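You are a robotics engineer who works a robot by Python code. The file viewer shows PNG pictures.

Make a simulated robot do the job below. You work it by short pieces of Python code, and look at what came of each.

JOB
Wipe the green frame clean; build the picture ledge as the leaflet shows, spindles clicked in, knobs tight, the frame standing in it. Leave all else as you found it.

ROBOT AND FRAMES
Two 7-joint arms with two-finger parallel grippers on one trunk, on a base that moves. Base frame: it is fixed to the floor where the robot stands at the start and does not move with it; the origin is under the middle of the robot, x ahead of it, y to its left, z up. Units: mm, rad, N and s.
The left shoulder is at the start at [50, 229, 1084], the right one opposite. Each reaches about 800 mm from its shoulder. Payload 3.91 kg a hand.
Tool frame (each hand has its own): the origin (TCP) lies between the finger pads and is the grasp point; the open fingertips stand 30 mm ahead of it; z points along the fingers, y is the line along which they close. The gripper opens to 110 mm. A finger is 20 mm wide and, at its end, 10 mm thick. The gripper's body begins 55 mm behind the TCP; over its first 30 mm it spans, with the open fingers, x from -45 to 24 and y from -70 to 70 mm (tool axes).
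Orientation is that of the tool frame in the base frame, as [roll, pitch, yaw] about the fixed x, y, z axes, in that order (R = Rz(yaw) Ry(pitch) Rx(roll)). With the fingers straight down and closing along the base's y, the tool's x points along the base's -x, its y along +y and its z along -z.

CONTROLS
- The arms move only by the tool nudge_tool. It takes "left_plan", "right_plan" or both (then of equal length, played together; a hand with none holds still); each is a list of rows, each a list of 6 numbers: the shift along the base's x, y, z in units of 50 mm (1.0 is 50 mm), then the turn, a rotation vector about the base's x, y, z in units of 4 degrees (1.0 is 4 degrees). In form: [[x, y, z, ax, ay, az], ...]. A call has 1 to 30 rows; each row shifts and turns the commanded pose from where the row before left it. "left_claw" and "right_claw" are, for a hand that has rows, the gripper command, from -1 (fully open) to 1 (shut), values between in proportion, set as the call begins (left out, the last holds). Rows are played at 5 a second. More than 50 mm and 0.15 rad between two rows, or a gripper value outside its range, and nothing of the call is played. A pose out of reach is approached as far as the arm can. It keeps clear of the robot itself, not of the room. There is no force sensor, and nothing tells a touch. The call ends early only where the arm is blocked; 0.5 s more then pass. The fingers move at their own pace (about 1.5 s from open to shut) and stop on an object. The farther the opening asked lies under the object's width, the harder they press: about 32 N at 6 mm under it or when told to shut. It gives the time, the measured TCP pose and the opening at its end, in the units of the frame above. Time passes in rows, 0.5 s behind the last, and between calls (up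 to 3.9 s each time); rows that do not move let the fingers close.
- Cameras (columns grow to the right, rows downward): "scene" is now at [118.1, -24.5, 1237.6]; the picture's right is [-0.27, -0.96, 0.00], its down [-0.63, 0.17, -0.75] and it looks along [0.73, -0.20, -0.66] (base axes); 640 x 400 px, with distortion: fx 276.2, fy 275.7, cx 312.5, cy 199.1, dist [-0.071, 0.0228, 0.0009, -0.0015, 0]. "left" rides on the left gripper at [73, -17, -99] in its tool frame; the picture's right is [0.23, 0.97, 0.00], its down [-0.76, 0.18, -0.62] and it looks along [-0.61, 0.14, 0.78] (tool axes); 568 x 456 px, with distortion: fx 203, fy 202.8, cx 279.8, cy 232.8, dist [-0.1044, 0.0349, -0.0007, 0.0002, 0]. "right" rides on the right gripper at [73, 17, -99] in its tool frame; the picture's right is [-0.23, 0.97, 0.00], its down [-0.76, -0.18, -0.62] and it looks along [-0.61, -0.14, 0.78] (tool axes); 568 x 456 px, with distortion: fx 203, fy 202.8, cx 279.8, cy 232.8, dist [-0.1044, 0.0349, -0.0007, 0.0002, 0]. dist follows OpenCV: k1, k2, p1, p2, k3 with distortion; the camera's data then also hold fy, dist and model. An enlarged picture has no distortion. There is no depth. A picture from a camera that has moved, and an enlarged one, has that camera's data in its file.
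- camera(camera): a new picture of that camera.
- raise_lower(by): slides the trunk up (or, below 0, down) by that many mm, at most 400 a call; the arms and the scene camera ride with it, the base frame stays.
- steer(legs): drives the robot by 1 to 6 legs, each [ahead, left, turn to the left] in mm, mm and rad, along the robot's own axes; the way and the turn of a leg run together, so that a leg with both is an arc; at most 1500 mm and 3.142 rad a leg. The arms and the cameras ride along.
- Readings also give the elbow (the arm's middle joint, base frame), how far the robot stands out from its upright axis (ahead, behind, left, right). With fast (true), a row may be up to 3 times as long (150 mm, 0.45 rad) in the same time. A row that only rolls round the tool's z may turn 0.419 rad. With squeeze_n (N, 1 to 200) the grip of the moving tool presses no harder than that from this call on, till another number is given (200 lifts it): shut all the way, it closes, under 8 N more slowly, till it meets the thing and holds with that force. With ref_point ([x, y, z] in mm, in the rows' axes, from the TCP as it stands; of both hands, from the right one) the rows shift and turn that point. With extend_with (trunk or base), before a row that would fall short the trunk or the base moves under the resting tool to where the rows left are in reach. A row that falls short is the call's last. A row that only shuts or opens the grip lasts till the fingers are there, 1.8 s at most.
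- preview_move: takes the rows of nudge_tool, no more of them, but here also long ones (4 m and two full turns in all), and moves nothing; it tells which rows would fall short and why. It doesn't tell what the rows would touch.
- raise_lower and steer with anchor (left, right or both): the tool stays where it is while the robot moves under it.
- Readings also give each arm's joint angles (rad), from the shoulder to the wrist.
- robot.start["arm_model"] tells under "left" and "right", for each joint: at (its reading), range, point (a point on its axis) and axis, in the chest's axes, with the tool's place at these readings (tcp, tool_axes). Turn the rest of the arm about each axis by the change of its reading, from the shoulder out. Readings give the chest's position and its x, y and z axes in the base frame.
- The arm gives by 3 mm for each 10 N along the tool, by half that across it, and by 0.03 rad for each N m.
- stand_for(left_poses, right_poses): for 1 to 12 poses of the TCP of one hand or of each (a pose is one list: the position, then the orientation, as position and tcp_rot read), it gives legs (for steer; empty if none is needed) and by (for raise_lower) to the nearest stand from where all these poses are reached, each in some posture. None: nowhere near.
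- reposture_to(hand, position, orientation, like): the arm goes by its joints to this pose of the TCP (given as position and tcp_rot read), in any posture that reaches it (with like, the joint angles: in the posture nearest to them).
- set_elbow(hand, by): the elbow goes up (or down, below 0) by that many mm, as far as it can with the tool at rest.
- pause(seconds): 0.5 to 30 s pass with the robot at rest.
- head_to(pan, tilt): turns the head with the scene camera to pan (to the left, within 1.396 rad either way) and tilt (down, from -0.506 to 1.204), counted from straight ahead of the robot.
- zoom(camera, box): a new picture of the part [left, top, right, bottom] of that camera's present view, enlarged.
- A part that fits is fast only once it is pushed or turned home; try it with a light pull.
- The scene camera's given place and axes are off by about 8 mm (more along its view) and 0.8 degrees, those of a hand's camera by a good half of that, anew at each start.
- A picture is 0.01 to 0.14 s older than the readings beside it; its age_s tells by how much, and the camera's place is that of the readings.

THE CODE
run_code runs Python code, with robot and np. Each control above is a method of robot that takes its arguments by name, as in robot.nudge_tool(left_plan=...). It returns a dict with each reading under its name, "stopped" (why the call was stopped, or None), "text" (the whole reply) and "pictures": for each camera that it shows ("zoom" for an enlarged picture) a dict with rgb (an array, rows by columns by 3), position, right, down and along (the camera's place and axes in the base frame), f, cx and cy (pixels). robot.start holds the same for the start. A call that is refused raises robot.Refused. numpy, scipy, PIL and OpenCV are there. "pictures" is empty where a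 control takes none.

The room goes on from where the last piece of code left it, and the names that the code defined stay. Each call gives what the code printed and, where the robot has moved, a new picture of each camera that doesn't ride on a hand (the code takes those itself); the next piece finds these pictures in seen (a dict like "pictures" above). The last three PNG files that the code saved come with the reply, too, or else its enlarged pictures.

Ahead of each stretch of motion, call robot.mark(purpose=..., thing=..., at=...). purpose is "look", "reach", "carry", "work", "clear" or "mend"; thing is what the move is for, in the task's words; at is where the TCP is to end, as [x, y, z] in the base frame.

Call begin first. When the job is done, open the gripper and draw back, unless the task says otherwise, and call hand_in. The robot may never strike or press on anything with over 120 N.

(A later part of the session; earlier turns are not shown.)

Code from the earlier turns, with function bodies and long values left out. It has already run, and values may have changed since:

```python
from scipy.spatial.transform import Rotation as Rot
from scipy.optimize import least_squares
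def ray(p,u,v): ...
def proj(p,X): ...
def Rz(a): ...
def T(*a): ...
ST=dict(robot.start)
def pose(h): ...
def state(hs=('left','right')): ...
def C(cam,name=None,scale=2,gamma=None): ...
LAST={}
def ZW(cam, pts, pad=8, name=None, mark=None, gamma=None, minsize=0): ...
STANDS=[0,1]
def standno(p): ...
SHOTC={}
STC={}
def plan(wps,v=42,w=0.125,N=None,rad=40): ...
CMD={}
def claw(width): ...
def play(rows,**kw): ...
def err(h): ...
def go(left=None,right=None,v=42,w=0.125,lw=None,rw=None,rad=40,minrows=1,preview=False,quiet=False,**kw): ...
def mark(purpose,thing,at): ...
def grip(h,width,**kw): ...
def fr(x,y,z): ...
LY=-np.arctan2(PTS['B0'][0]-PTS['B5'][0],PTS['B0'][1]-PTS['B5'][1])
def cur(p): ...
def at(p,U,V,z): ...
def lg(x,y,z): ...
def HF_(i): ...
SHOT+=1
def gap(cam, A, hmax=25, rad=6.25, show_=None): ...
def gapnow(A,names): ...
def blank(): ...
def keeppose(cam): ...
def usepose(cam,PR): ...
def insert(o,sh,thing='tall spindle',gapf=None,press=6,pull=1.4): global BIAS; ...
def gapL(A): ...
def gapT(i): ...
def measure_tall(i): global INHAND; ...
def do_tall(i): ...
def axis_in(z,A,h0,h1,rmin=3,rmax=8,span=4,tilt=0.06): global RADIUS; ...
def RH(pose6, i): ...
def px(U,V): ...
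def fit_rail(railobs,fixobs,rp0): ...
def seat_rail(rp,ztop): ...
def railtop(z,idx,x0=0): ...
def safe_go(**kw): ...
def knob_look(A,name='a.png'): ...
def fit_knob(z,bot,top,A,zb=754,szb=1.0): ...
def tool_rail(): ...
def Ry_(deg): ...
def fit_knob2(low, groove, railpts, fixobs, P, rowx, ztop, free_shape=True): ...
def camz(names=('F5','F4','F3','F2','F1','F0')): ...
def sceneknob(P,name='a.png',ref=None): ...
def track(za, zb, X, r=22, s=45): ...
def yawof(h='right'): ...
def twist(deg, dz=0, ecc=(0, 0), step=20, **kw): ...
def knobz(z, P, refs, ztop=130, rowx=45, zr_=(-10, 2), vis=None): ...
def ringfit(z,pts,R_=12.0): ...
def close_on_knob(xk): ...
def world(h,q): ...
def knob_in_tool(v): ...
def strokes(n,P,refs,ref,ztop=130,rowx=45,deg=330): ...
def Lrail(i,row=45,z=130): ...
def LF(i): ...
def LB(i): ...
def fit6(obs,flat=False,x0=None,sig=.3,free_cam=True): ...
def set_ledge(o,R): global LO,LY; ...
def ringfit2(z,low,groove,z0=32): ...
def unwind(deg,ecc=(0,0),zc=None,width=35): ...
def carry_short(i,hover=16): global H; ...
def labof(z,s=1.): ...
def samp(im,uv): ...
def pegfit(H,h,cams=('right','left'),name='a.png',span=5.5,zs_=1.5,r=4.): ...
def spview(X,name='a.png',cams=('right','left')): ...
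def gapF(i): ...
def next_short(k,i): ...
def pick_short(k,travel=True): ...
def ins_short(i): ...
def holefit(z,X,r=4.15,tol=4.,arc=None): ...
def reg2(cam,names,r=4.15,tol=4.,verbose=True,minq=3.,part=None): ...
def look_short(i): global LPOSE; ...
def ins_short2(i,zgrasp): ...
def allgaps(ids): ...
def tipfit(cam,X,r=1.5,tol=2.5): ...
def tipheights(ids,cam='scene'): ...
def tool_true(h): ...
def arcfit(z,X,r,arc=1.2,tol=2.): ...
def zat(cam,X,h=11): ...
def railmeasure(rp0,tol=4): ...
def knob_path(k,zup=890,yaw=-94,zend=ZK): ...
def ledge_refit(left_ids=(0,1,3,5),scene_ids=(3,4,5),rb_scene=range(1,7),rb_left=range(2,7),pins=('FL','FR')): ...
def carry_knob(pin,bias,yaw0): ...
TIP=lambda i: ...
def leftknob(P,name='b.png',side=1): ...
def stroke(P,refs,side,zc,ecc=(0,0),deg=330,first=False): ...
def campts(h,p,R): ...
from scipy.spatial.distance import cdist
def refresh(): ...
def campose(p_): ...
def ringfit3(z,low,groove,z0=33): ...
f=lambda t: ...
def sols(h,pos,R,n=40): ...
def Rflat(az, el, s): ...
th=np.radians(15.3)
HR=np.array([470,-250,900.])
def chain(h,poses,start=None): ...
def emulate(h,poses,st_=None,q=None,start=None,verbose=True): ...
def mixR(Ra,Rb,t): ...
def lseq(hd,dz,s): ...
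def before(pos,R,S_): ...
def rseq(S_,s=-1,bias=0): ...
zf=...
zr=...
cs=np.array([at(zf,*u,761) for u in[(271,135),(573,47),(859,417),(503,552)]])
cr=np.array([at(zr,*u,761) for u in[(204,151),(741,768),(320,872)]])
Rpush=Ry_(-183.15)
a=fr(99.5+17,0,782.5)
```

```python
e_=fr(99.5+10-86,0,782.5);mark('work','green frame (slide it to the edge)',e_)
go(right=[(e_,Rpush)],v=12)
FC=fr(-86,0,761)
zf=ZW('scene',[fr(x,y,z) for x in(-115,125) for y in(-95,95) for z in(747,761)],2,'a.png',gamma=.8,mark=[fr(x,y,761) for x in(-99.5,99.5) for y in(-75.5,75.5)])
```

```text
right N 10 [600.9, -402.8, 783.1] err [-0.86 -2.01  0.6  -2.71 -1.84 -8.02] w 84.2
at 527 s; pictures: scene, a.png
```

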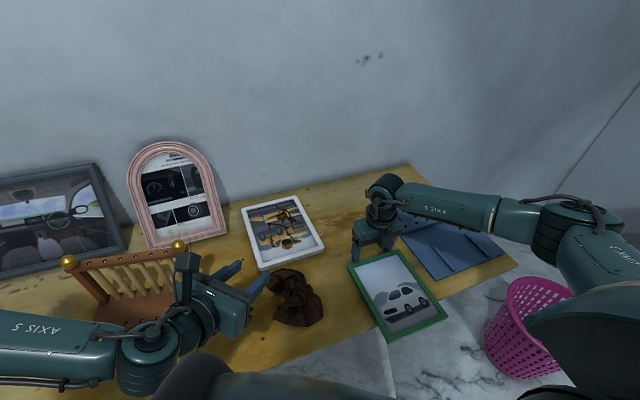

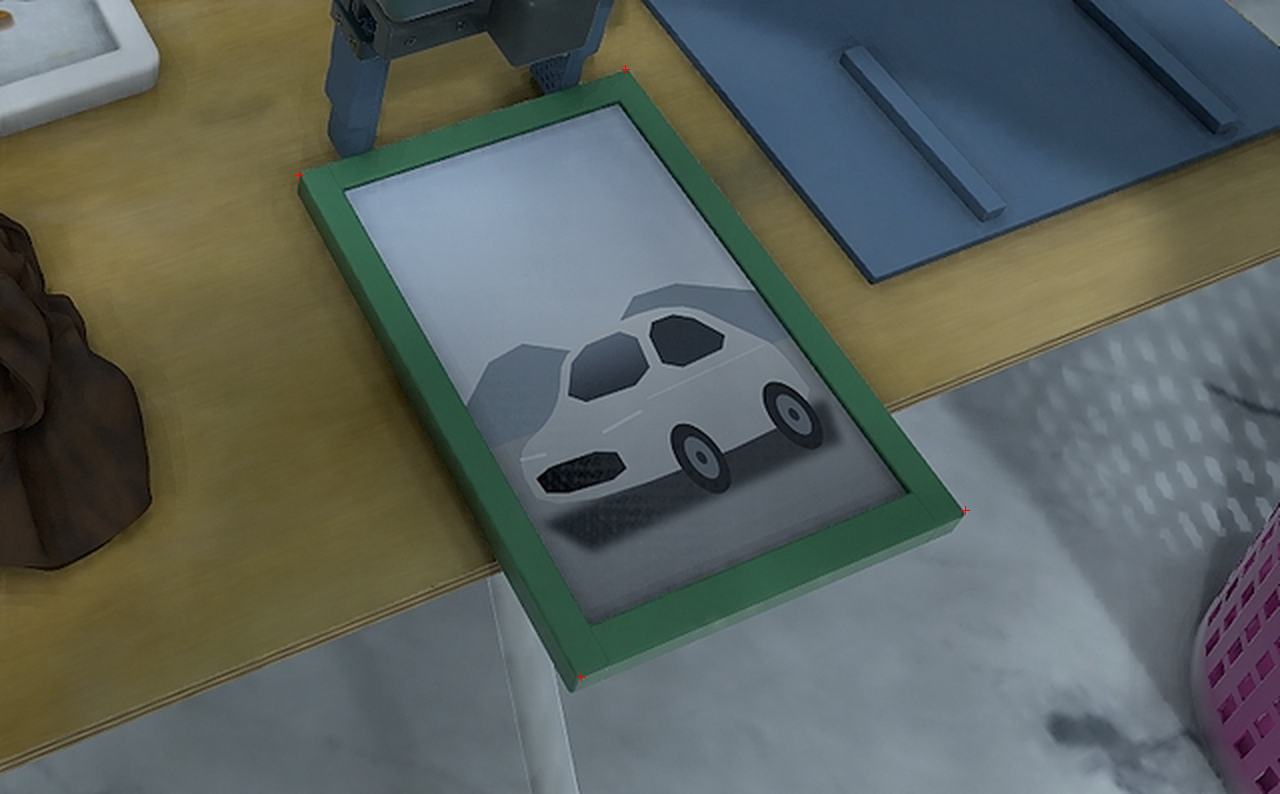

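```python
cs=np.array([at(zf,*u,761) for u in[(301,174),(626,70),(963,513),(576,677)]]);print(cs)
print([at(zf,*u,747).round(1) for u in[(0,770),(497,572),(893,412),(1278,262)]])
FC=cs.mean(0);d=cs[0]+cs[1]-cs[2]-cs[3];FY=np.arctan2(d[1],d[0]);print(FC,np.degrees(FY))
Rp=Rflat(FY,0,-1);p=CMD['right'][0];pre=fr(-99.5-52,0,754.5)
wp=[(p+[5,0,12],Rpush,6),(p+[3,-2,52],Rpush,25),([500,-410,842],Rz(np.radians(35))@mixR(Rpush,Rp,.4),50),([385,-402,822],Rz(np.radians(17))@mixR(Rpush,Rp,.8),30),(pre+[-4,0,28],Rp,14),(pre,Rp)]
mark('reach','green frame',fr(-99.5+2,0,754.5))
safe_go(right=wp,v=36,w=.125,rw=40);state()
ZW('right',[fr(x,y,z) for x in(-150,-20) for y in(-60,80) for z in(725,785)],2,'b.png',gamma=.8)
ZW('scene',[fr(x,y,z) for x in(-200,105) for y in(-85,85) for z in(747,775)],2,'a.png',gamma=.8);
```

```text
[[ 595.86 -325.81  761.  ]
 [ 587.02 -475.64  761.  ]
 [ 388.49 -463.4   761.  ]
 [ 397.9  -312.55  761.  ]]
[array([ 450.2, -139.6,  747. ]), array([ 439.2, -314.1,  747. ]), array([ 429.7, -477.6,  747. ]), array([ 417.1, -660.6,  747. ])]
[ 492.32 -394.35  761.  ] -3.6803251832004524
right N 24 [342.0, -384.4, 753.5] err [ 0.87  0.22 -1.    1.01  0.14  2.03] w 40.5
left [555.0, -82.1, 915.7] [3.141, -1.137, -0.827] w 50.1 q [1.367, 0.595, -2.087, 2.26, -0.251, -1.038, -1.403] el [527.8, 308.1, 1107.2]
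right [342.0, -384.4, 753.5] [-1.571, 0.001, -1.633] w 40.5 q [0.077, 1.096, -1.712, 1.707, 1.527, 1.6, -2.18] el [153.1, -529.7, 1011.8]
t 532.6 chest [166.0, -30.6, 1171.1] [168.2, -29.0, -0.146]
at 533 s; pictures: scene, b.png, a.png
```

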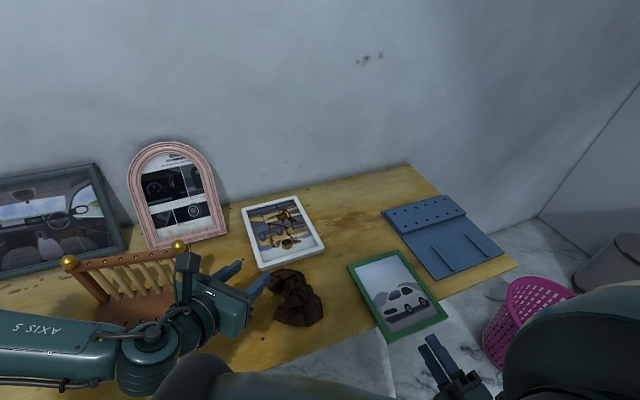

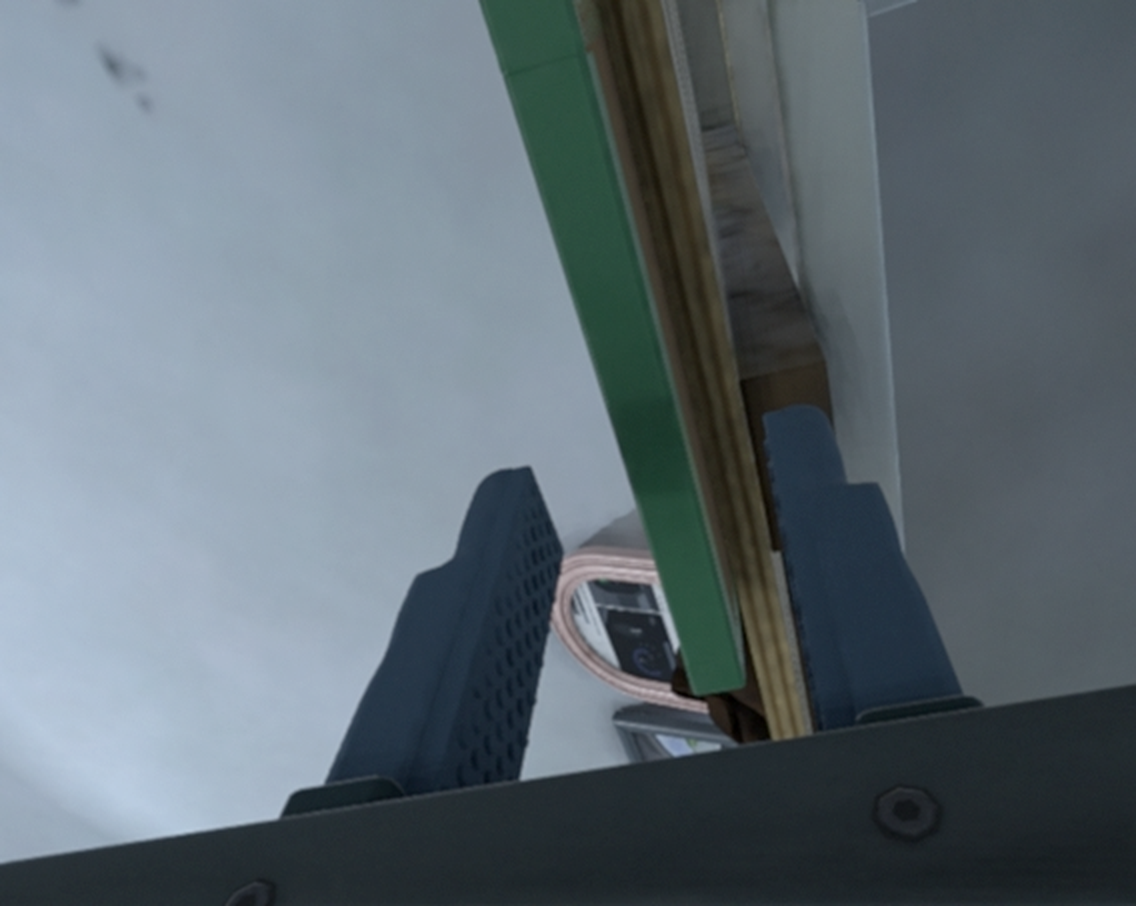

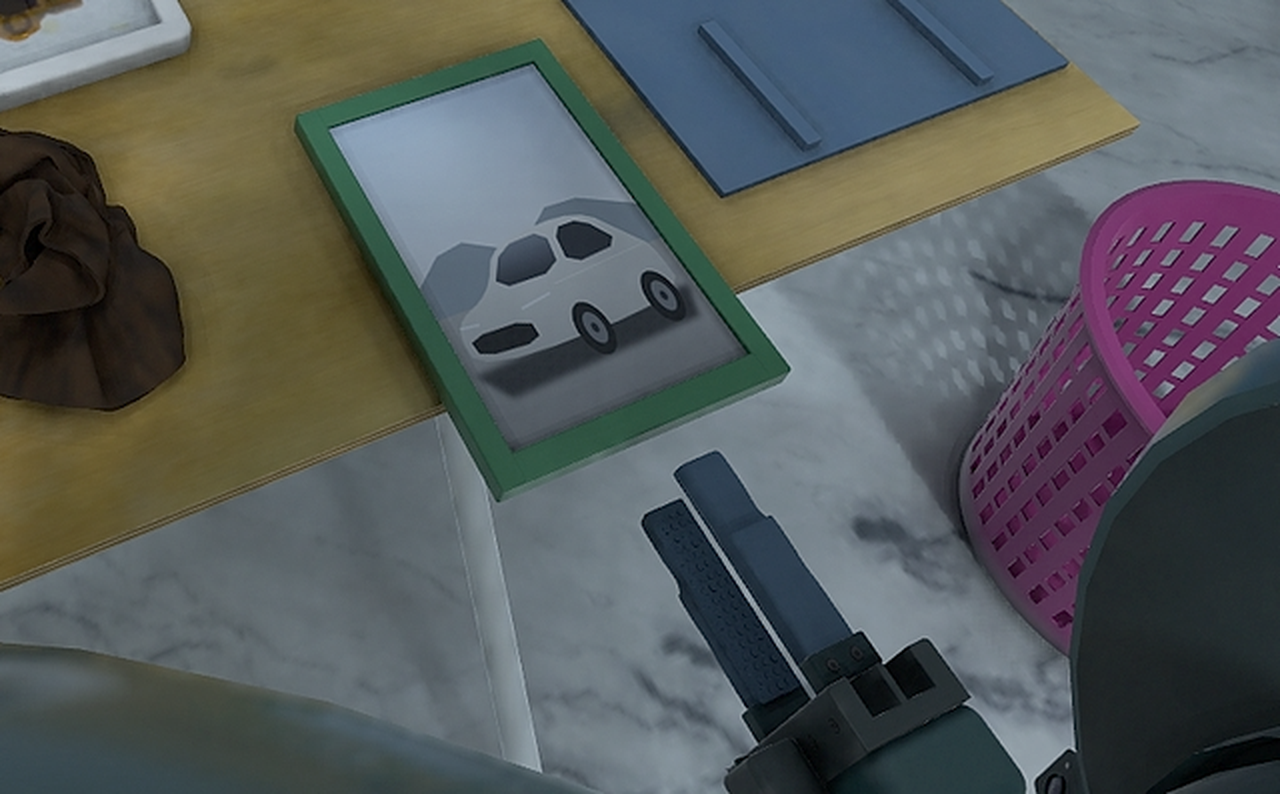

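```python
zr=ZW('right',[fr(x,y,z) for x in(-150,-20) for y in(-60,80) for z in(725,785)],2)
def onplane(z,U,V,p0,n):
    o_,d=ray(cur(z),*px(U,V));return o_+d*((p0-o_)@n)/(d@n)
nx=Rz(FY)[:,0];p,R=pose('right')
for u in[(505,75),(585,55),(697,695),(745,685),(600,385),(672,385)]:
    X=onplane(zr,*u,fr(-99.5,0,0),nx);print(X.round(1),'frame y %.1f'%((X-FC)@Rz(FY)[:,1]),'tool',(R.T@(X-p)).round(1))
# fingertip corners for reference
for u,yy in(((530,467),-20.25),((765,417),20.25)):
    X=onplane(zr,*u,p+30*R[:,2],R[:,2]);print('tip',(R.T@(X-p)).round(1),yy)
```

```text
[ 388.9 -452.3  762.7] frame y -64.5 tool [64.8 -9.3 51. ]
[ 388.9 -451.9  749.8] frame y -64.1 tool [64.4  3.7 51. ]
[ 397.8 -313.5  762.7] frame y 74.6 tool [-74.3  -9.1  51.3]
[ 397.8 -314.1  749.7] frame y 74.0 tool [-73.6   3.8  51.3]
[ 392.2 -400.5  762.9] frame y -12.6 tool [13.  -9.4 51.1]
[ 392.4 -397.3  749.1] frame y -9.4 tool [ 9.8  4.3 51.1]
tip [  9.2 -22.   30. ] -20.25
tip [ 9.  20.8 30. ] 20.25
at 533 s; pictures: 1358_zoom.png
```

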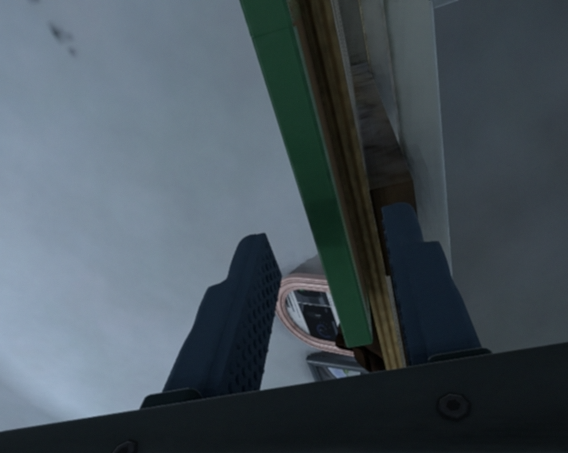

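```python
p=CMD['right'][0];g=p+52*Rp[:,2]+[0,0,2.2];mark('reach','green frame',g)
go(right=[(p+15*Rp[:,2]+[0,0,2.2],Rp,8),(g,Rp)],v=14);grip('right',0)
if 9<ST['right_width']<16:
    mark('carry','green frame',HR)
    go(right=[(g+[0,0,30],Rflat(FY,np.radians(4),-1))],v=10)
C('right','b.png',2,.8)
ZW('scene',[fr(x,y,z) for x in(-170,115) for y in(-90,90) for z in(747,810)],2,'a.png',gamma=.8);
```

```text
right N 6 [394.0, -388.3, 757.7] err [ 0.98 -0.34  1.    1.14  2.14  2.03] w 40.5
right w 13.7 err [ 1.98 -1.14  0.9   1.14  2.14  2.03]
right N 6 [393.5, -389.4, 785.4] err [ 0.48 -1.44 -1.3   4.12  1.76  0.03] w 13.7
at 537 s; pictures: scene, b.png, a.png
```

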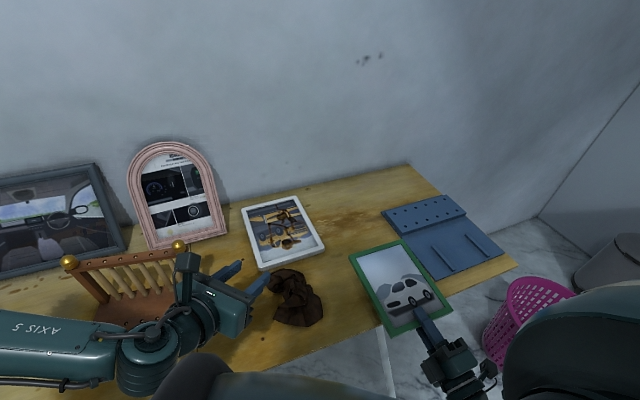

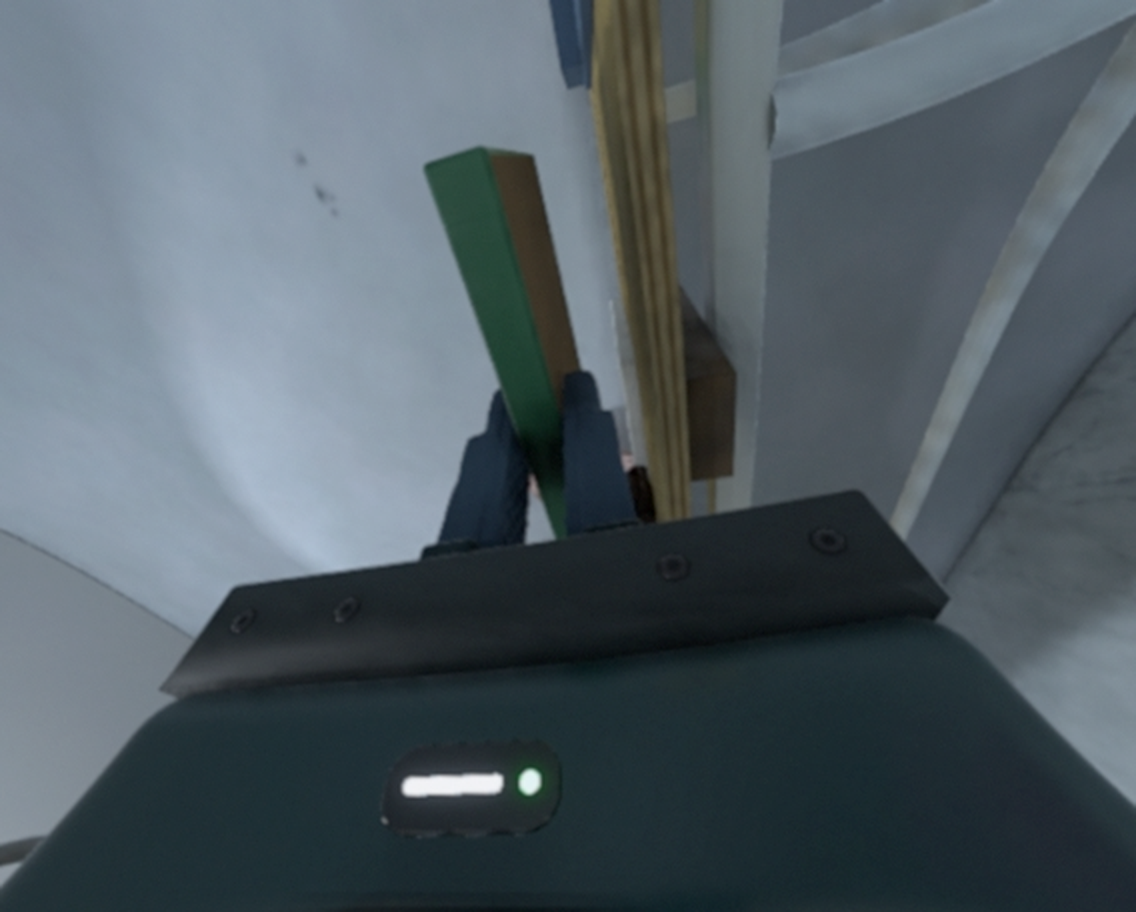

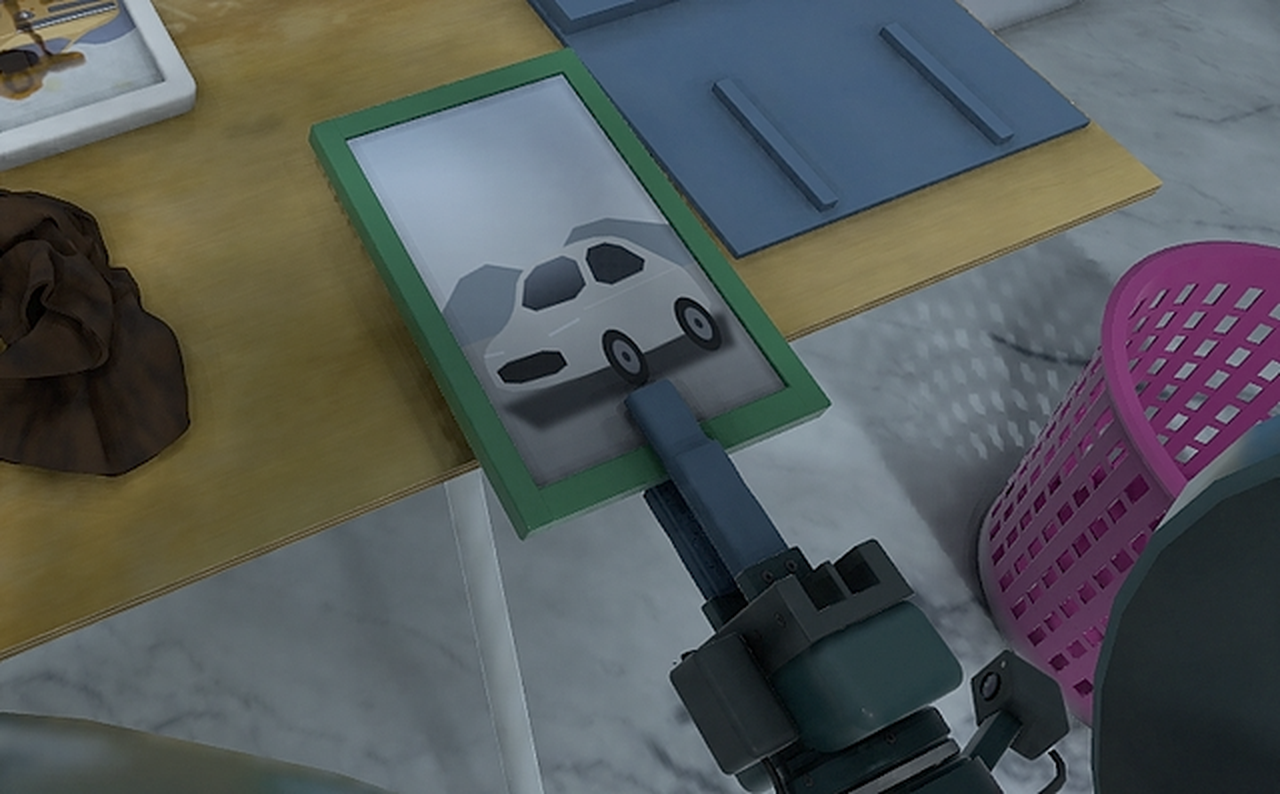

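```python
zf=ZW('scene',[fr(x,y,z) for x in(-170,115) for y in(-90,90) for z in(747,810)],2)
FO={'TL':(99.5,75.3,0),'TR':(99.5,-75.3,0),'BR':(-99.5,-75.3,0),'BL':(-99.5,75.3,0),'tl':(87,63,0),'tr':(87,-63,0),'br':(-87,-63,0),'bl':(-87,63,0)}
for k in('TL','TR','BR','BL'): FO[k+'b']=FO[k][:2]+(-13,)
def framefit(obs,o0,R0,cam=cur,prior=(15,.15),sig=.3):
    def res(x):
        R=Rot.from_rotvec(x[3:]).as_matrix()@R0;r=[x[:3]/prior[0],x[3:]/prior[1]]
        for z,k,U,V in obs:
            q=cam(z);X=o0+x[:3]+R@np.array(FO[k] if isinstance(k,str) else k);s=z['f']/((X-q['position'])@q['along']);r.append((proj(q,X)[0]-px(U,V))/s/sig)
        return np.concatenate(r)
    s=least_squares(res,np.zeros(6),loss='soft_l1',x_scale=[1,1,1,.01,.01,.01]);sd=np.sqrt(np.diag(np.linalg.inv(s.jac.T@s.jac)))
    print('d',s.x[:3].round(1),'rot deg',np.degrees(s.x[3:]).round(1),'sd',sd[:3].round(1),np.degrees(sd[3:]).round(1),'max res %.1f'%np.abs(s.fun[6:]).max())
    return o0+s.x[:3],Rot.from_rotvec(s.x[3:]).as_matrix()@R0
def frame_from_right(p,R): Rf=np.c_[R[:,2],-R[:,0],-R[:,1]];return p+Rf@np.array([98.5,0,7.]),Rf
o0,R0=frame_from_right(*pose('right'));print(np.linalg.det(R0))
oF,RF=framefit([(zf,k,*u) for k,u in zip(['TL','TR','BR','BL','tl','tr','br','bl'],[(311,127),(566,48),(830,401),(527,527),(348,139),(561,72),(786,388),(540,489)])],o0,R0)
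azH,elH=np.radians(55),np.radians(30);uH=Rflat(azH,elH,1)[:,2];HR=np.array([440,-250,900.]);HL=HR+198*uH;print(HL,HL+70*uH)
RH_R=Rflat(azH,elH,-1);RH_L=Rflat(azH+np.pi,-elH,1)
pL=CMD['left'][0];pR=CMD['right'][0]
wr=[(pR+[5,10,55],Rflat(FY+.1,np.radians(12),-1),40),(HR,RH_R)]
wl=[(pL+[-10,40,90],mixR(CMD['left'][1],RH_L,.35),50),(HL+65*uH,RH_L)]
go(left=wl,right=wr,preview=True,v=30,w=.1)
emulate('left',[w_[:2] for w_ in wl]+[(HL,RH_L),([600,10,1045],Rflat(np.radians(-158),np.radians(-55),1)),(lg(-20,0,290),Rflat(LY+np.pi,-np.radians(78),1)),(lg(45.8,0,193.6),Rflat(LY+np.pi,-np.pi/2+th,1))]);emulate('right',[w_[:2] for w_ in wr]);
```

```text
0.9999999999999996
d [ 1.1  0.7 -3.5] rot deg [ 0.2 -0.   0.4] sd [0.5 0.7 1.1] [0.3 0.3 0.2] max res 5.5
[ 538.35 -109.54  999.  ] [ 573.12  -59.88 1034.  ]
17 every row is in reach
    [ 545.  -42. 1006.] [ 2.02  0.8  -2.26  2.36  0.67 -0.37 -1.57] el [ 487.  367. 1260.] err 0.0
    [ 571.  -63. 1032.] [ 2.05  0.47 -2.41  1.69  0.17  0.95 -0.4 ] el [ 521.  280. 1289.] err 0.0
    [ 538. -110.  999.] [ 1.96  0.38 -2.36  1.73  0.21  0.78 -0.43] el [ 537.  249. 1271.] err 0.0
    [ 600.   10. 1045.] [ 2.21  0.31 -2.52  1.5  -0.21  1.34 -0.6 ] el [ 507.  235. 1338.] err 0.0
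    [ 632.  131. 1058.] [ 2.38  0.56 -2.52  1.69 -0.78  1.33 -1.01] el [ 467.  313. 1355.] err 0.0
    [697. 117. 961.] [ 2.02  0.41 -2.5   1.33 -0.78  1.29 -1.15] el [ 529.  261. 1284.] err 0.0
    [ 398. -378.  842.] [ 0.21  1.22 -1.67  1.89  1.4   1.55 -2.21] el [ 163. -549. 1049.] err 0.0
    [ 440. -250.  900.] [ 0.57  1.09 -1.72  1.76  0.68  1.34 -1.58] el [ 226. -539. 1034.] err 0.0
at 537 s; pictures: scene, 1366_zoom.png
```

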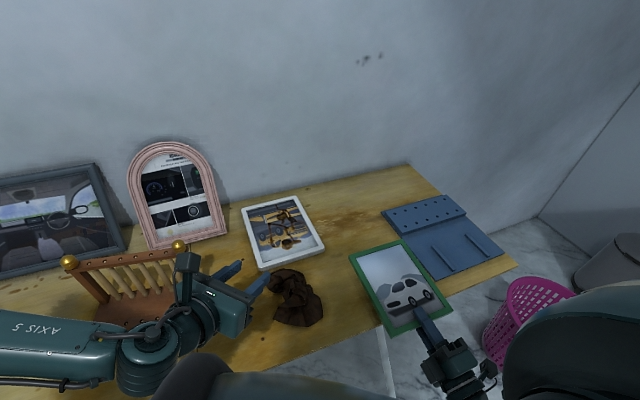

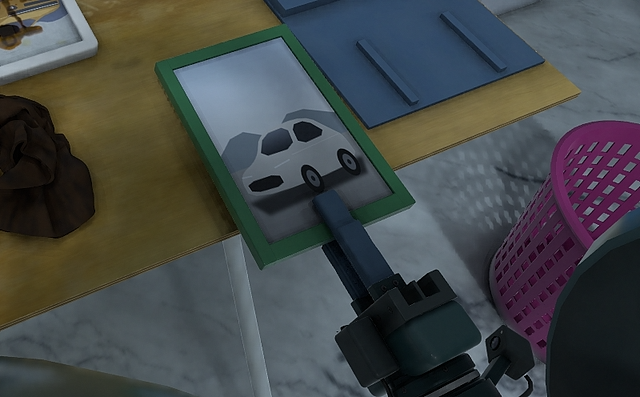

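```python
def rows_for(h,wp,N,v=30,w=.1): return plan([CMD[h]]+[(np.array(x[0],float),x[1],*x[2:]) for x in wp],v,w,N)
def poses_of(h,rows):
    p,R=CMD[h];out=[]
    for x in rows: p=p+x[:3]*50;R=Rot.from_rotvec(np.radians(x[3:]*4)).as_matrix()@R;out.append((p,R))
    return out
gx,gy=np.meshgrid(np.linspace(-99.5,99.5,21),np.linspace(-75.5,75.5,17));FP=np.r_[np.c_[gx.ravel(),gy.ravel(),0*gx.ravel()],np.c_[gx.ravel(),gy.ravel(),0*gx.ravel()-14]]
def handpts(h,p,R,wd):
    f_=[[a,s*(wd/2+b),c] for a in(-10,10) for s in(-1,1) for b in(0,16) for c in np.arange(-55,31,8.5)]
    b_=[[a,b,c] for a in(-45,-24,0,24) for b in np.linspace(-57,57,7) for c in(-55,-85,-120)]
    return np.r_[p+np.array(f_+b_)@R.T,campts(h,p,R)]
N=19;rl_=np.r_[rows_for('left',wl,15),np.zeros((4,6))];rr_=rows_for('right',wr,N)
print(np.abs(rl_[:,3:]).max(),np.linalg.norm(rl_[:,3:],axis=1).max()*np.radians(4))
dmin=[]
for (a,A),(b,B) in zip(poses_of('left',rl_),poses_of('right',rr_)):
    o_,Rf=frame_from_right(b,B);dmin.append(cdist(handpts('left',a,A,50),o_+FP@Rf.T).min().round(0))
print(dmin)
t=robot.preview_move(left_plan=rl_.tolist(),right_plan=rr_.tolist())['text'];print(t)
if min(dmin)>25 and 'every row' in t:
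    mark('carry','green frame',HR);play({'left':rl_,'right':rr_},left_claw=claw(46));state()
    o0,R0=frame_from_right(*pose('right'))
    zf=ZW('scene',np.r_[o0+FP[::20]@R0.T,[o0+R0@np.array(FO[k]) for k in FO],[CMD['left'][0]]],8,'a.png',gamma=.8,mark=[o0+R0@np.array(FO[k]) for k in FO])
    zl=C('left','b.png',2,.8)
```

```text
1.509247047335183 0.11000760348185412
[np.float64(214.0), np.float64(213.0), np.float64(210.0), np.float64(203.0), np.float64(197.0), np.float64(186.0), np.float64(171.0), np.float64(153.0), np.float64(135.0), np.float64(117.0), np.float64(100.0), np.float64(87.0), np.float64(75.0), np.float64(64.0), np.float64(58.0), np.float64(53.0), np.float64(46.0), np.float64(41.0), np.float64(39.0)]
every row is in reach
left [570.9, -63.5, 1031.1] [2.096, 0.002, -0.613] w 46.1 q [0.93, 0.518, -0.812, 1.688, 1.969, -1.477, -2.602] el [497.1, 292.9, 1016.7]
right [439.3, -250.6, 900.7] [-1.051, 0.002, -0.606] w 13.7 q [0.557, 1.094, -1.698, 1.763, 0.674, 1.332, -1.571] el [224.3, -541.0, 1036.0]
t 543.2 chest [165.1, -29.9, 1171.8] [168.2, -29.0, -0.146]
at 543 s; pictures: scene, a.png, b.png
```

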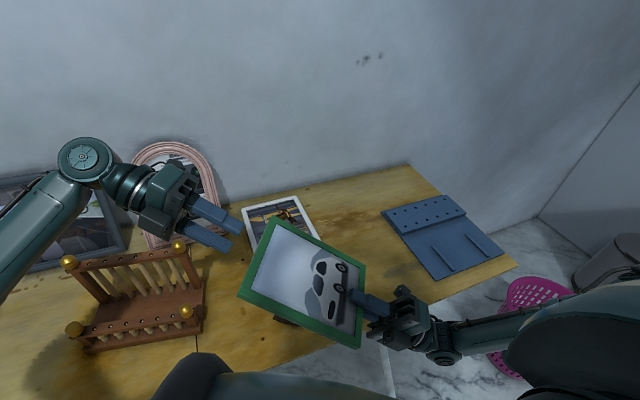

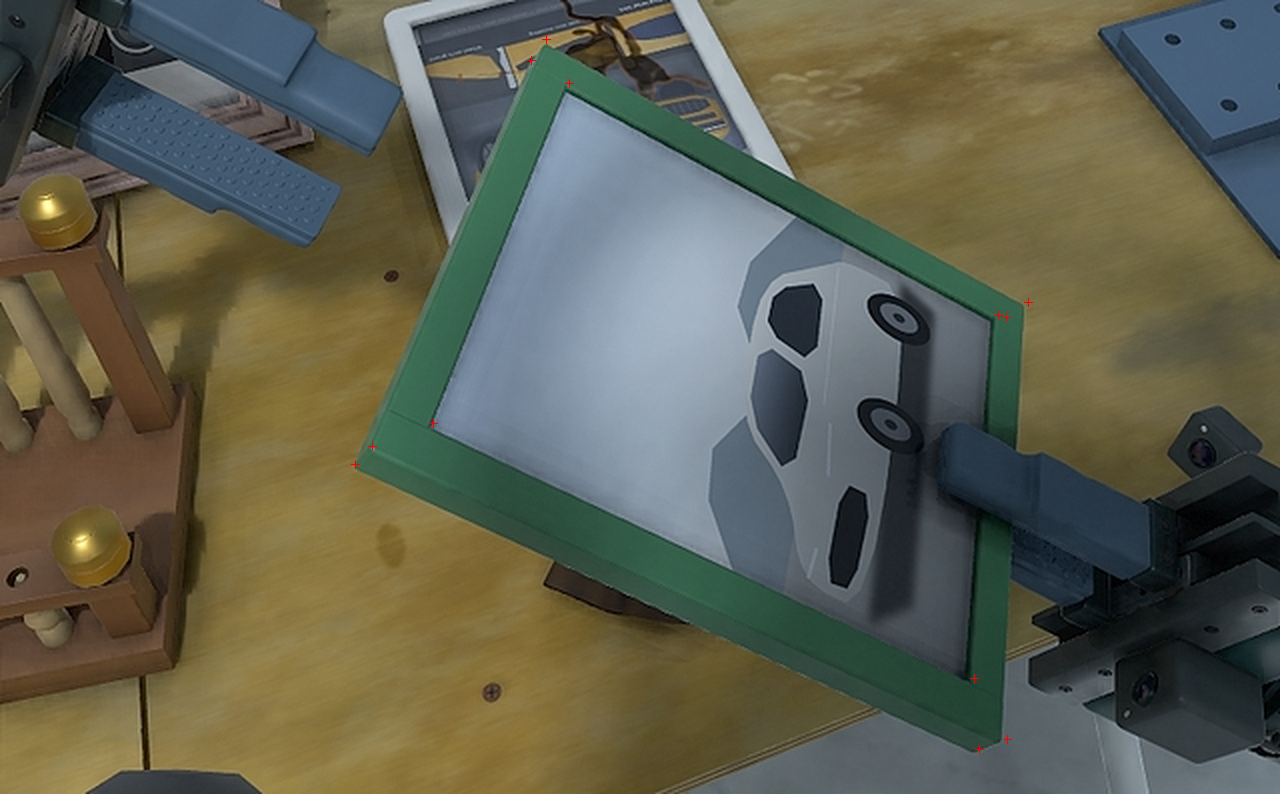

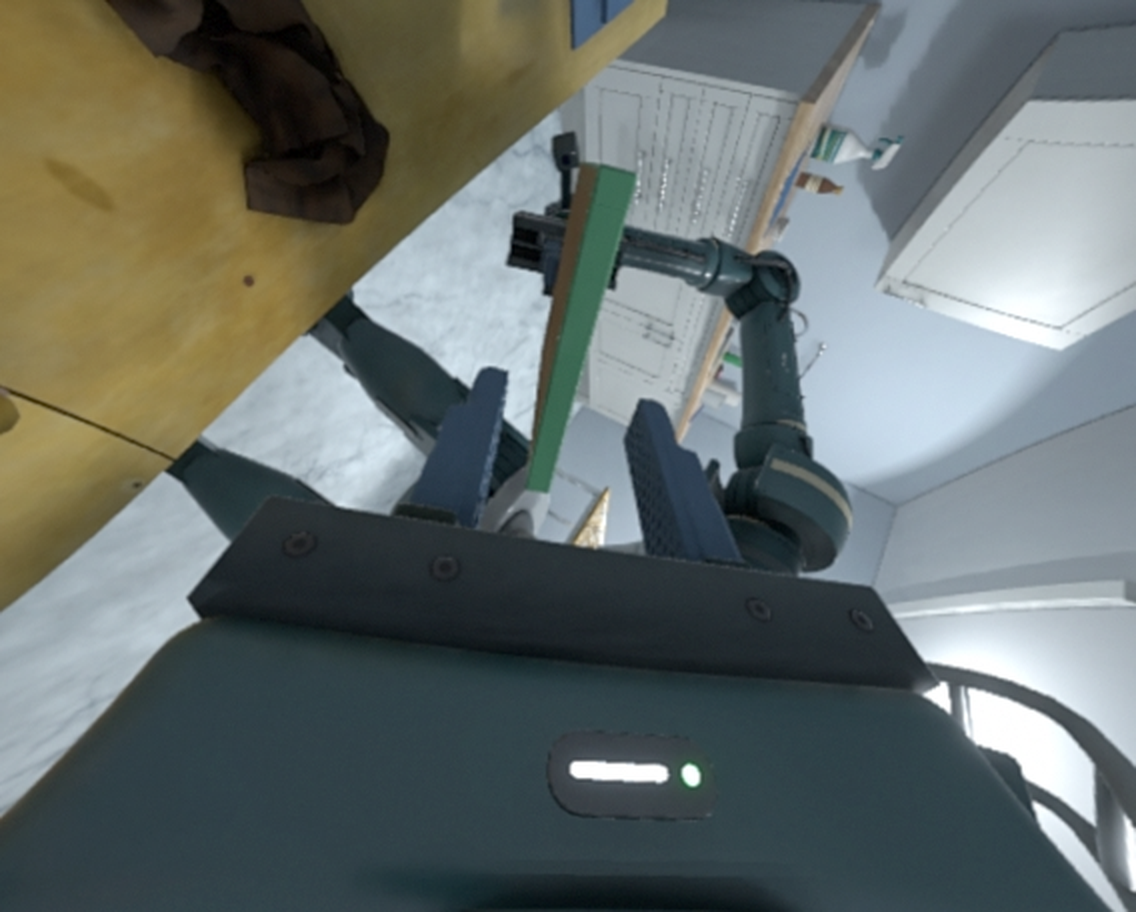

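```python
zl1=ZW('left',[o0+R0@np.array([99.5+a,-75+b,c]) for a in(-10,5) for b in(-10,15) for c in(-25,10)],2,'a.png',gamma=.8,mark=[o0+R0@np.array(FO[k]) for k in FO])
zl2=ZW('left',[o0+R0@np.array([99.5+a,75+b,c]) for a in(-10,5) for b in(-25,15) for c in(-25,10)],2,'b.png',gamma=.8,mark=[o0+R0@np.array(FO[k]) for k in FO])
```

```text
at 543 s; pictures: a.png, b.png
```

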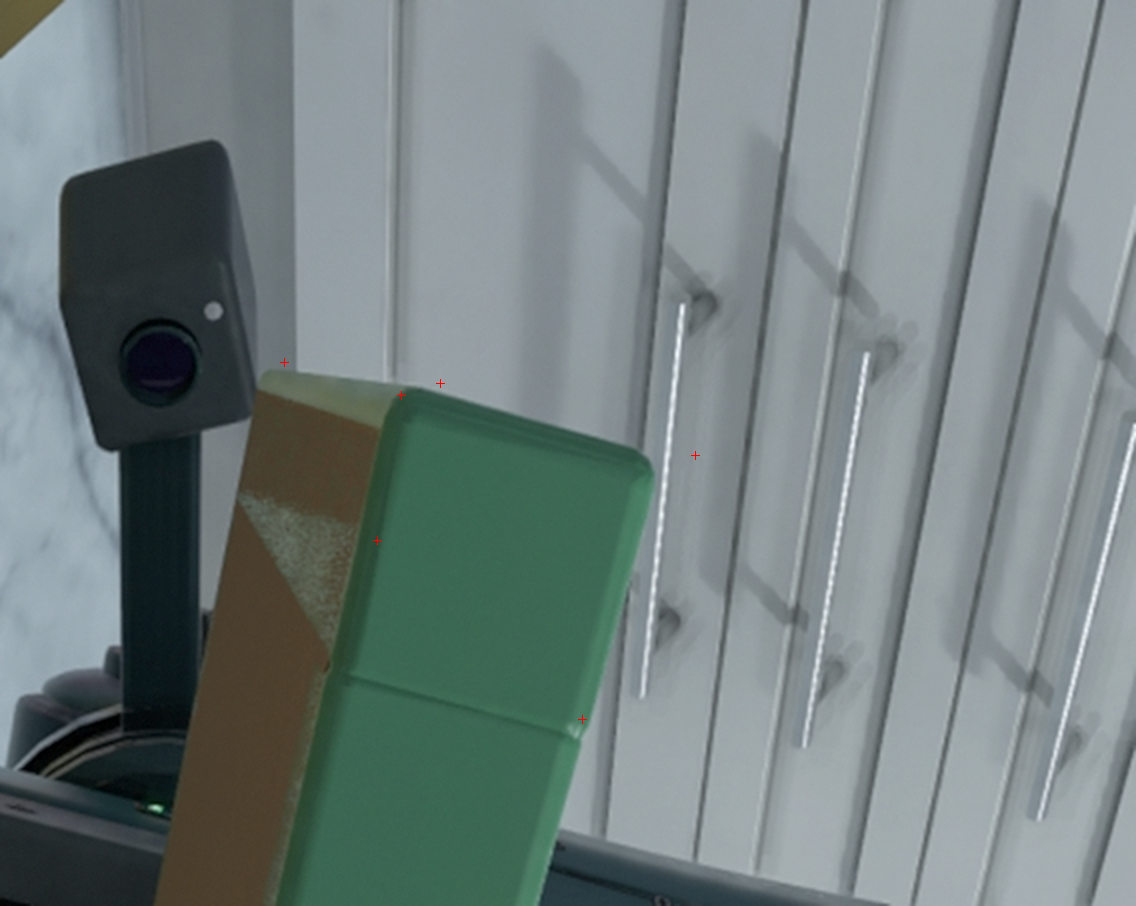

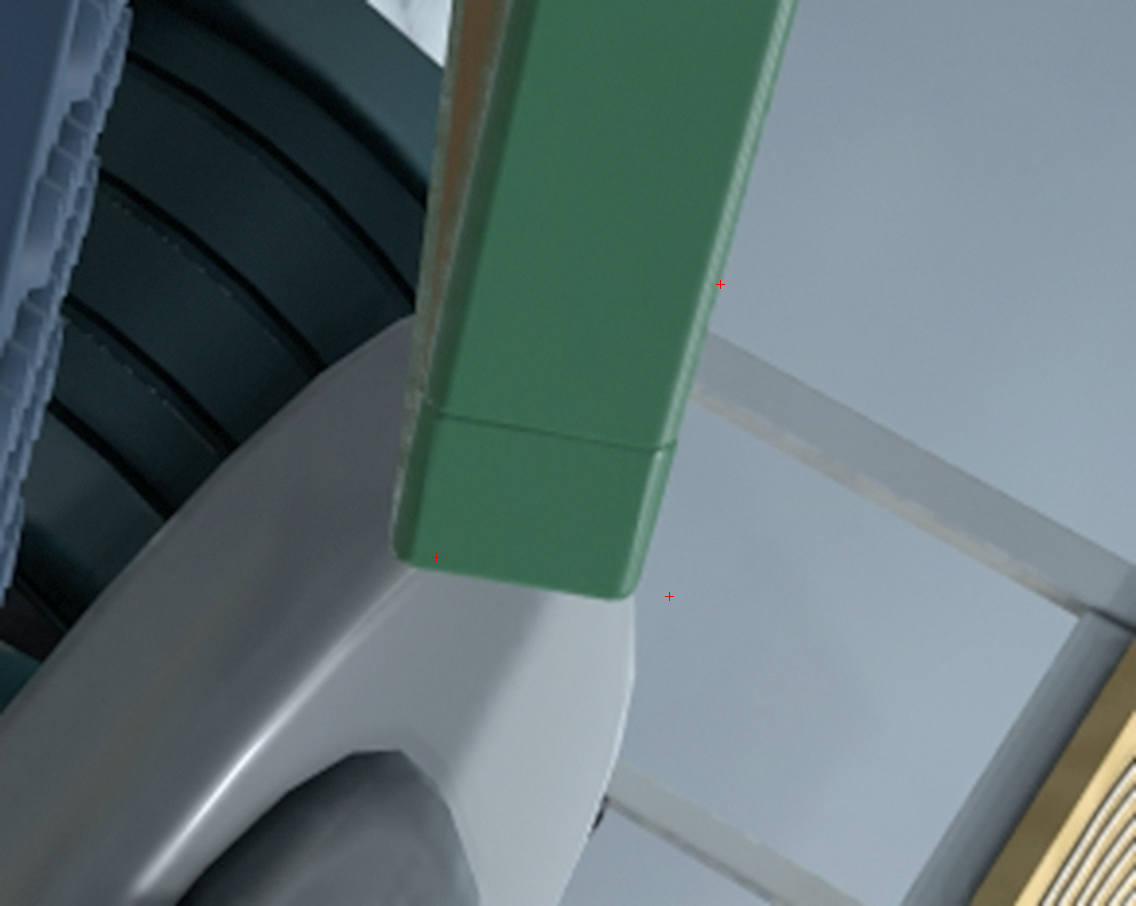

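```python
for k in('TL','TR','BR','BL'): FO[k+'b']=FO[k][:2]+(-13.3,)
obs=[(zl1,'TR',660,458),(zl1,'TRb',400,381),(zl1,'BRb',263,367),(zl2,'TL',634,604),(zl2,'TLb',390,563)]
oL,RL_=framefit(obs,o0,R0,prior=(4,.02),sig=.15)
oS,RS_=framefit([(zf,'TR',546,44),(zf,'TL',357,463),(zf,'BR',1024,307),(zf,'BL',1002,742),(zf,'BLb',975,753)],o0,R0,prior=(4,.02),sig=.4)
p,R=pose('left');topL=oL+RL_@np.array([99.5,0,-6.8]);print('top edge in left tool',R.T@(topL-p),'rot',np.degrees(Rot.from_matrix(R.T@np.c_[-RL_[:,1]*-1,RL_[:,2],-RL_[:,0]]).as_rotvec()) if False else '')
Rg=np.c_[np.cross(RL_[:,2],-RL_[:,0]),RL_[:,2],-RL_[:,0]];print('rot needed',np.degrees(Rot.from_matrix(R.T@Rg).as_rotvec()),err('left'))
for u in((507,370),(641,400)):
    X=onplane(zl,*u,p+30*R[:,2],R[:,2]);print('tip',(R.T@(X-p)).round(1))
```

```text
d [ 0.2  1.5 -1.4] rot deg [ 0.  -0.1 -0.2] sd [0.1 0.1 0.1] [0.  0.1 0.1] max res 0.8
d [-0.5  0.8 -2.8] rot deg [-0.3 -1.2  0.1] sd [0.6 0.8 1.3] [0.4 0.6 0.2] max res 9.1
top edge in left tool [-1.35 -0.83 64.82] rot 
rot needed [-0.28  0.21 -0.07] [ 0.26 -0.07 -0.4   2.46  0.72 -2.14]
tip [  8.6 -25.7  30. ]
tip [ 7.6 23.4 30. ]
at 543 s; pictures: none, as the robot has not moved
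```

```python
gL=CMD['left'][0]+RH_L@np.array([-.8,0,66])
def Rlean(deg,yaw=None): return Rflat((LY if yaw is None else yaw)+np.pi,-np.radians(90-deg),1)
def tcp_for(xb,zb,deg,yb=0,grip_=1.0):
    # bottom back edge of the frame at (xb,zb) in ledge axes
    t=np.radians(deg);up=np.array([np.sin(t),0,np.cos(t)]);n=np.array([-np.cos(t),0,np.sin(t)])
    return lg(*(np.array([xb,yb,zb])+(199+grip_)*up+6.9*n))
seq=[(gL,RH_L),(gL+45*uH,RH_L),([590,10,1055],Rflat(np.radians(-158),np.radians(-55),1)),(tcp_for(-60,100,20),Rlean(20)),(tcp_for(-3,70,11),Rlean(11)),(tcp_for(2,0,12),Rlean(12)),(tcp_for(2,0,14.5),Rlean(14.5)),(tcp_for(2,0,14.5,0,70),Rlean(14.5))]
print(robot.preview_move(left_plan=chain('left',seq).tolist())['text']);emulate('left',seq)
SHOTC['scene%d'%SHOT]=np.zeros(6)
ZW('scene',[lg(x,y,h) for x in (-57,57) for y in(-112,112) for h in (-20,160)],6,'a.png',gamma=.7,mark=[lg(*Lrail(i)) for i in range(1,7)]+[TIP(i) for i in range(6)]);
```

```text
left hand would fall short: row 4, 5, 6, 7, 8 (row 4: joint 6, 7 at its end (1 is at the shoulder); short by 130.0 mm and 0.646 rad; another posture of the arm reaches the last pose; with extend_with the robot looks for a place from which the rows are in reach)
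    [ 537. -110.  998.] [ 0.87  0.44 -0.89  1.74  1.86 -1.36 -2.56] el [491. 272. 997.] err 0.0
    [ 560.  -78. 1021.] [ 0.91  0.5  -0.84  1.71  1.93 -1.44 -2.59] el [ 494.  289. 1011.] err 0.0
    [ 590.   10. 1055.] [ 1.26  0.51 -0.99  1.58  1.94 -1.96 -2.95] el [ 534.  285. 1098.] err 9.0
    [ 654.  126. 1058.] [ 1.47  0.68 -1.18  2.02  1.89 -1.96 -2.95] el [ 524.  332. 1153.] err 144.6
    [ 680.  121. 1035.] [ 1.45  0.66 -1.22  2.05  1.68 -1.96 -2.95] el [ 527.  324. 1148.] err 147.7
    [688. 119. 965.] [ 1.51  0.97 -1.55  1.91  1.68 -1.73 -2.95] el [ 475.  402. 1161.] err 174.6
    [696. 117. 963.] [ 1.53  0.81 -1.55  1.88  1.7  -1.76 -2.95] el [ 504.  365. 1164.] err 150.4
    [ 713.  114. 1030.] [ 1.44  0.62 -1.22  1.94  1.68 -1.96 -2.95] el [ 531.  315. 1145.] err 163.6
at 543 s; pictures: scene, a.png
```

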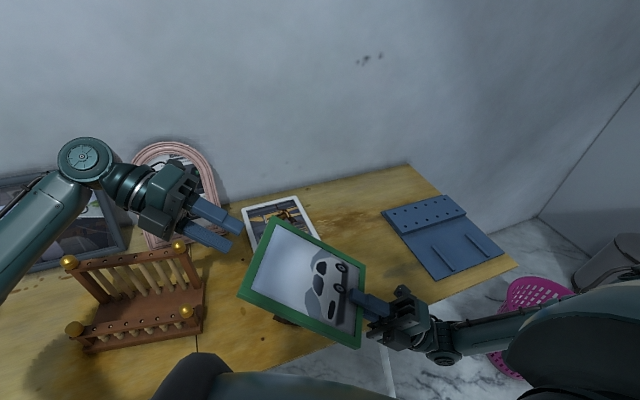

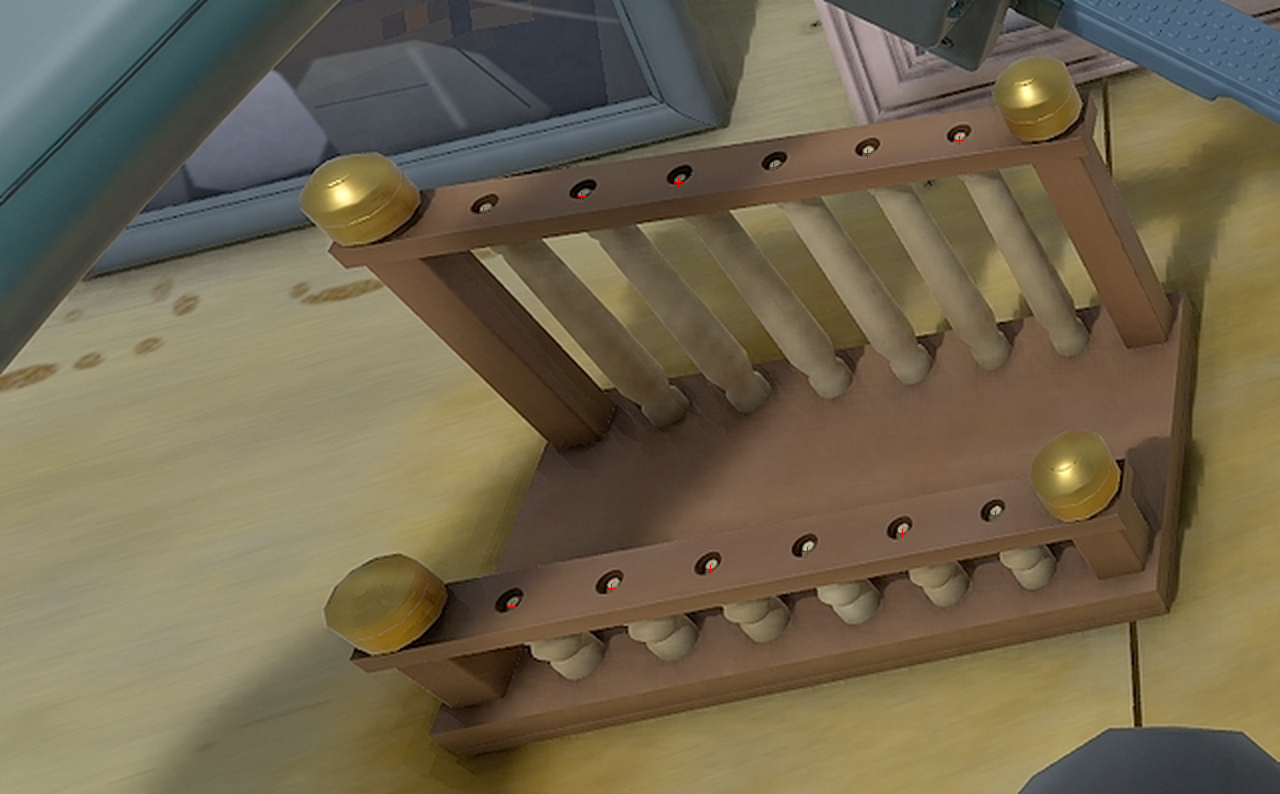

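```python
SL=-1
def Rlean(deg,yaw=None): return Rflat((LY if yaw is None else yaw)+np.pi,-np.radians(90-deg),SL)
RH_L2=Rflat(azH+np.pi,-elH,-1);p=CMD['left'][0]
def lpath(zc=100,lean=14,mid=(600,10,1050),elm=52):
    return [(p,RH_L@Rz(np.pi/2)),(p,RH_L2),(gL,RH_L2),(gL+45*uH,RH_L2),(mid,Rflat(np.radians(-155),np.radians(-elm),-1)),(tcp_for(-50,zc,lean),Rlean(lean)),(tcp_for(-3,65,11),Rlean(11)),(tcp_for(2,0,12),Rlean(12)),(tcp_for(2,0,14.5),Rlean(14.5)),(tcp_for(2,0,14.5,0,50),Rlean(14.5))]
for kw in(dict(),dict(zc=80,lean=10),dict(zc=80,lean=5,mid=(570,10,1040))):
    print(kw,robot.preview_move(left_plan=chain('left',lpath(**kw)).tolist())['text'])
emulate('left',lpath(80,10));
```

```text
{} left hand would fall short: row 1, 2, 3, 4, 5, 6 (row 1: joint 7 at its end (1 is at the shoulder); short by 1.0 mm and 1.065 rad; another posture of the arm reaches the last pose; with extend_with the robot looks for a place from which the rows are in reach)
{'zc': 80, 'lean': 10} left hand would fall short: row 1, 2, 3, 4, 5, 6 (row 1: joint 7 at its end (1 is at the shoulder); short by 1.0 mm and 1.065 rad; another posture of the arm reaches the last pose; with extend_with the robot looks for a place from which the rows are in reach)
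{'zc': 80, 'lean': 5, 'mid': (570, 10, 1040)} left hand would fall short: row 1, 2, 3, 4, 5, 6 (row 1: joint 7 at its end (1 is at the shoulder); short by 1.0 mm and 1.065 rad; another posture of the arm reaches the last pose; with extend_with the robot looks for a place from which the rows are in reach)
    [ 571.  -63. 1032.] [ 0.82  0.09 -0.34  2.25  1.66 -1.96 -2.95] el [488. 176. 974.] err 166.2
    [ 571.  -63. 1032.] [ 1.65 -0.35  0.77  2.46  2.81 -1.96 -2.95] el [ 525.   53. 1208.] err 432.4
    [ 537. -110.  998.] [ 1.64 -0.35  0.7   2.46  2.81 -1.96 -2.95] el [ 525.   53. 1207.] err 453.1
    [ 560.  -78. 1021.] [ 1.64 -0.35  0.75  2.46  2.81 -1.96 -2.95] el [ 525.   53. 1208.] err 447.6
    [ 600.   10. 1050.] [ 1.76 -0.35  0.65  2.46  2.81 -1.96 -2.95] el [ 518.   53. 1242.] err 435.2
    [ 630.  131. 1046.] [ 2.92  0.42  2.52  2.38  2.81 -0.32 -2.03] el [ 345.  315. 1439.] err 449.2
    [ 680.  121. 1030.] [ 2.92  0.47  2.52  2.34  2.81 -0.31 -2.05] el [ 346.  328. 1432.] err 277.2
    [688. 119. 965.] [ 2.92  0.59  2.52  2.34  2.81 -0.26 -2.08] el [ 346.  360. 1412.] err 274.5
    [696. 117. 963.] [ 2.92  0.54  2.52  2.39  2.81 -0.24 -2.04] el [ 346.  346. 1422.] err 278.8
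    [ 708.  115. 1010.] [ 2.92  0.37  2.52  2.46  2.81 -0.18 -1.97] el [ 345.  298. 1446.] err 301.5
at 543 s; pictures: scene
```

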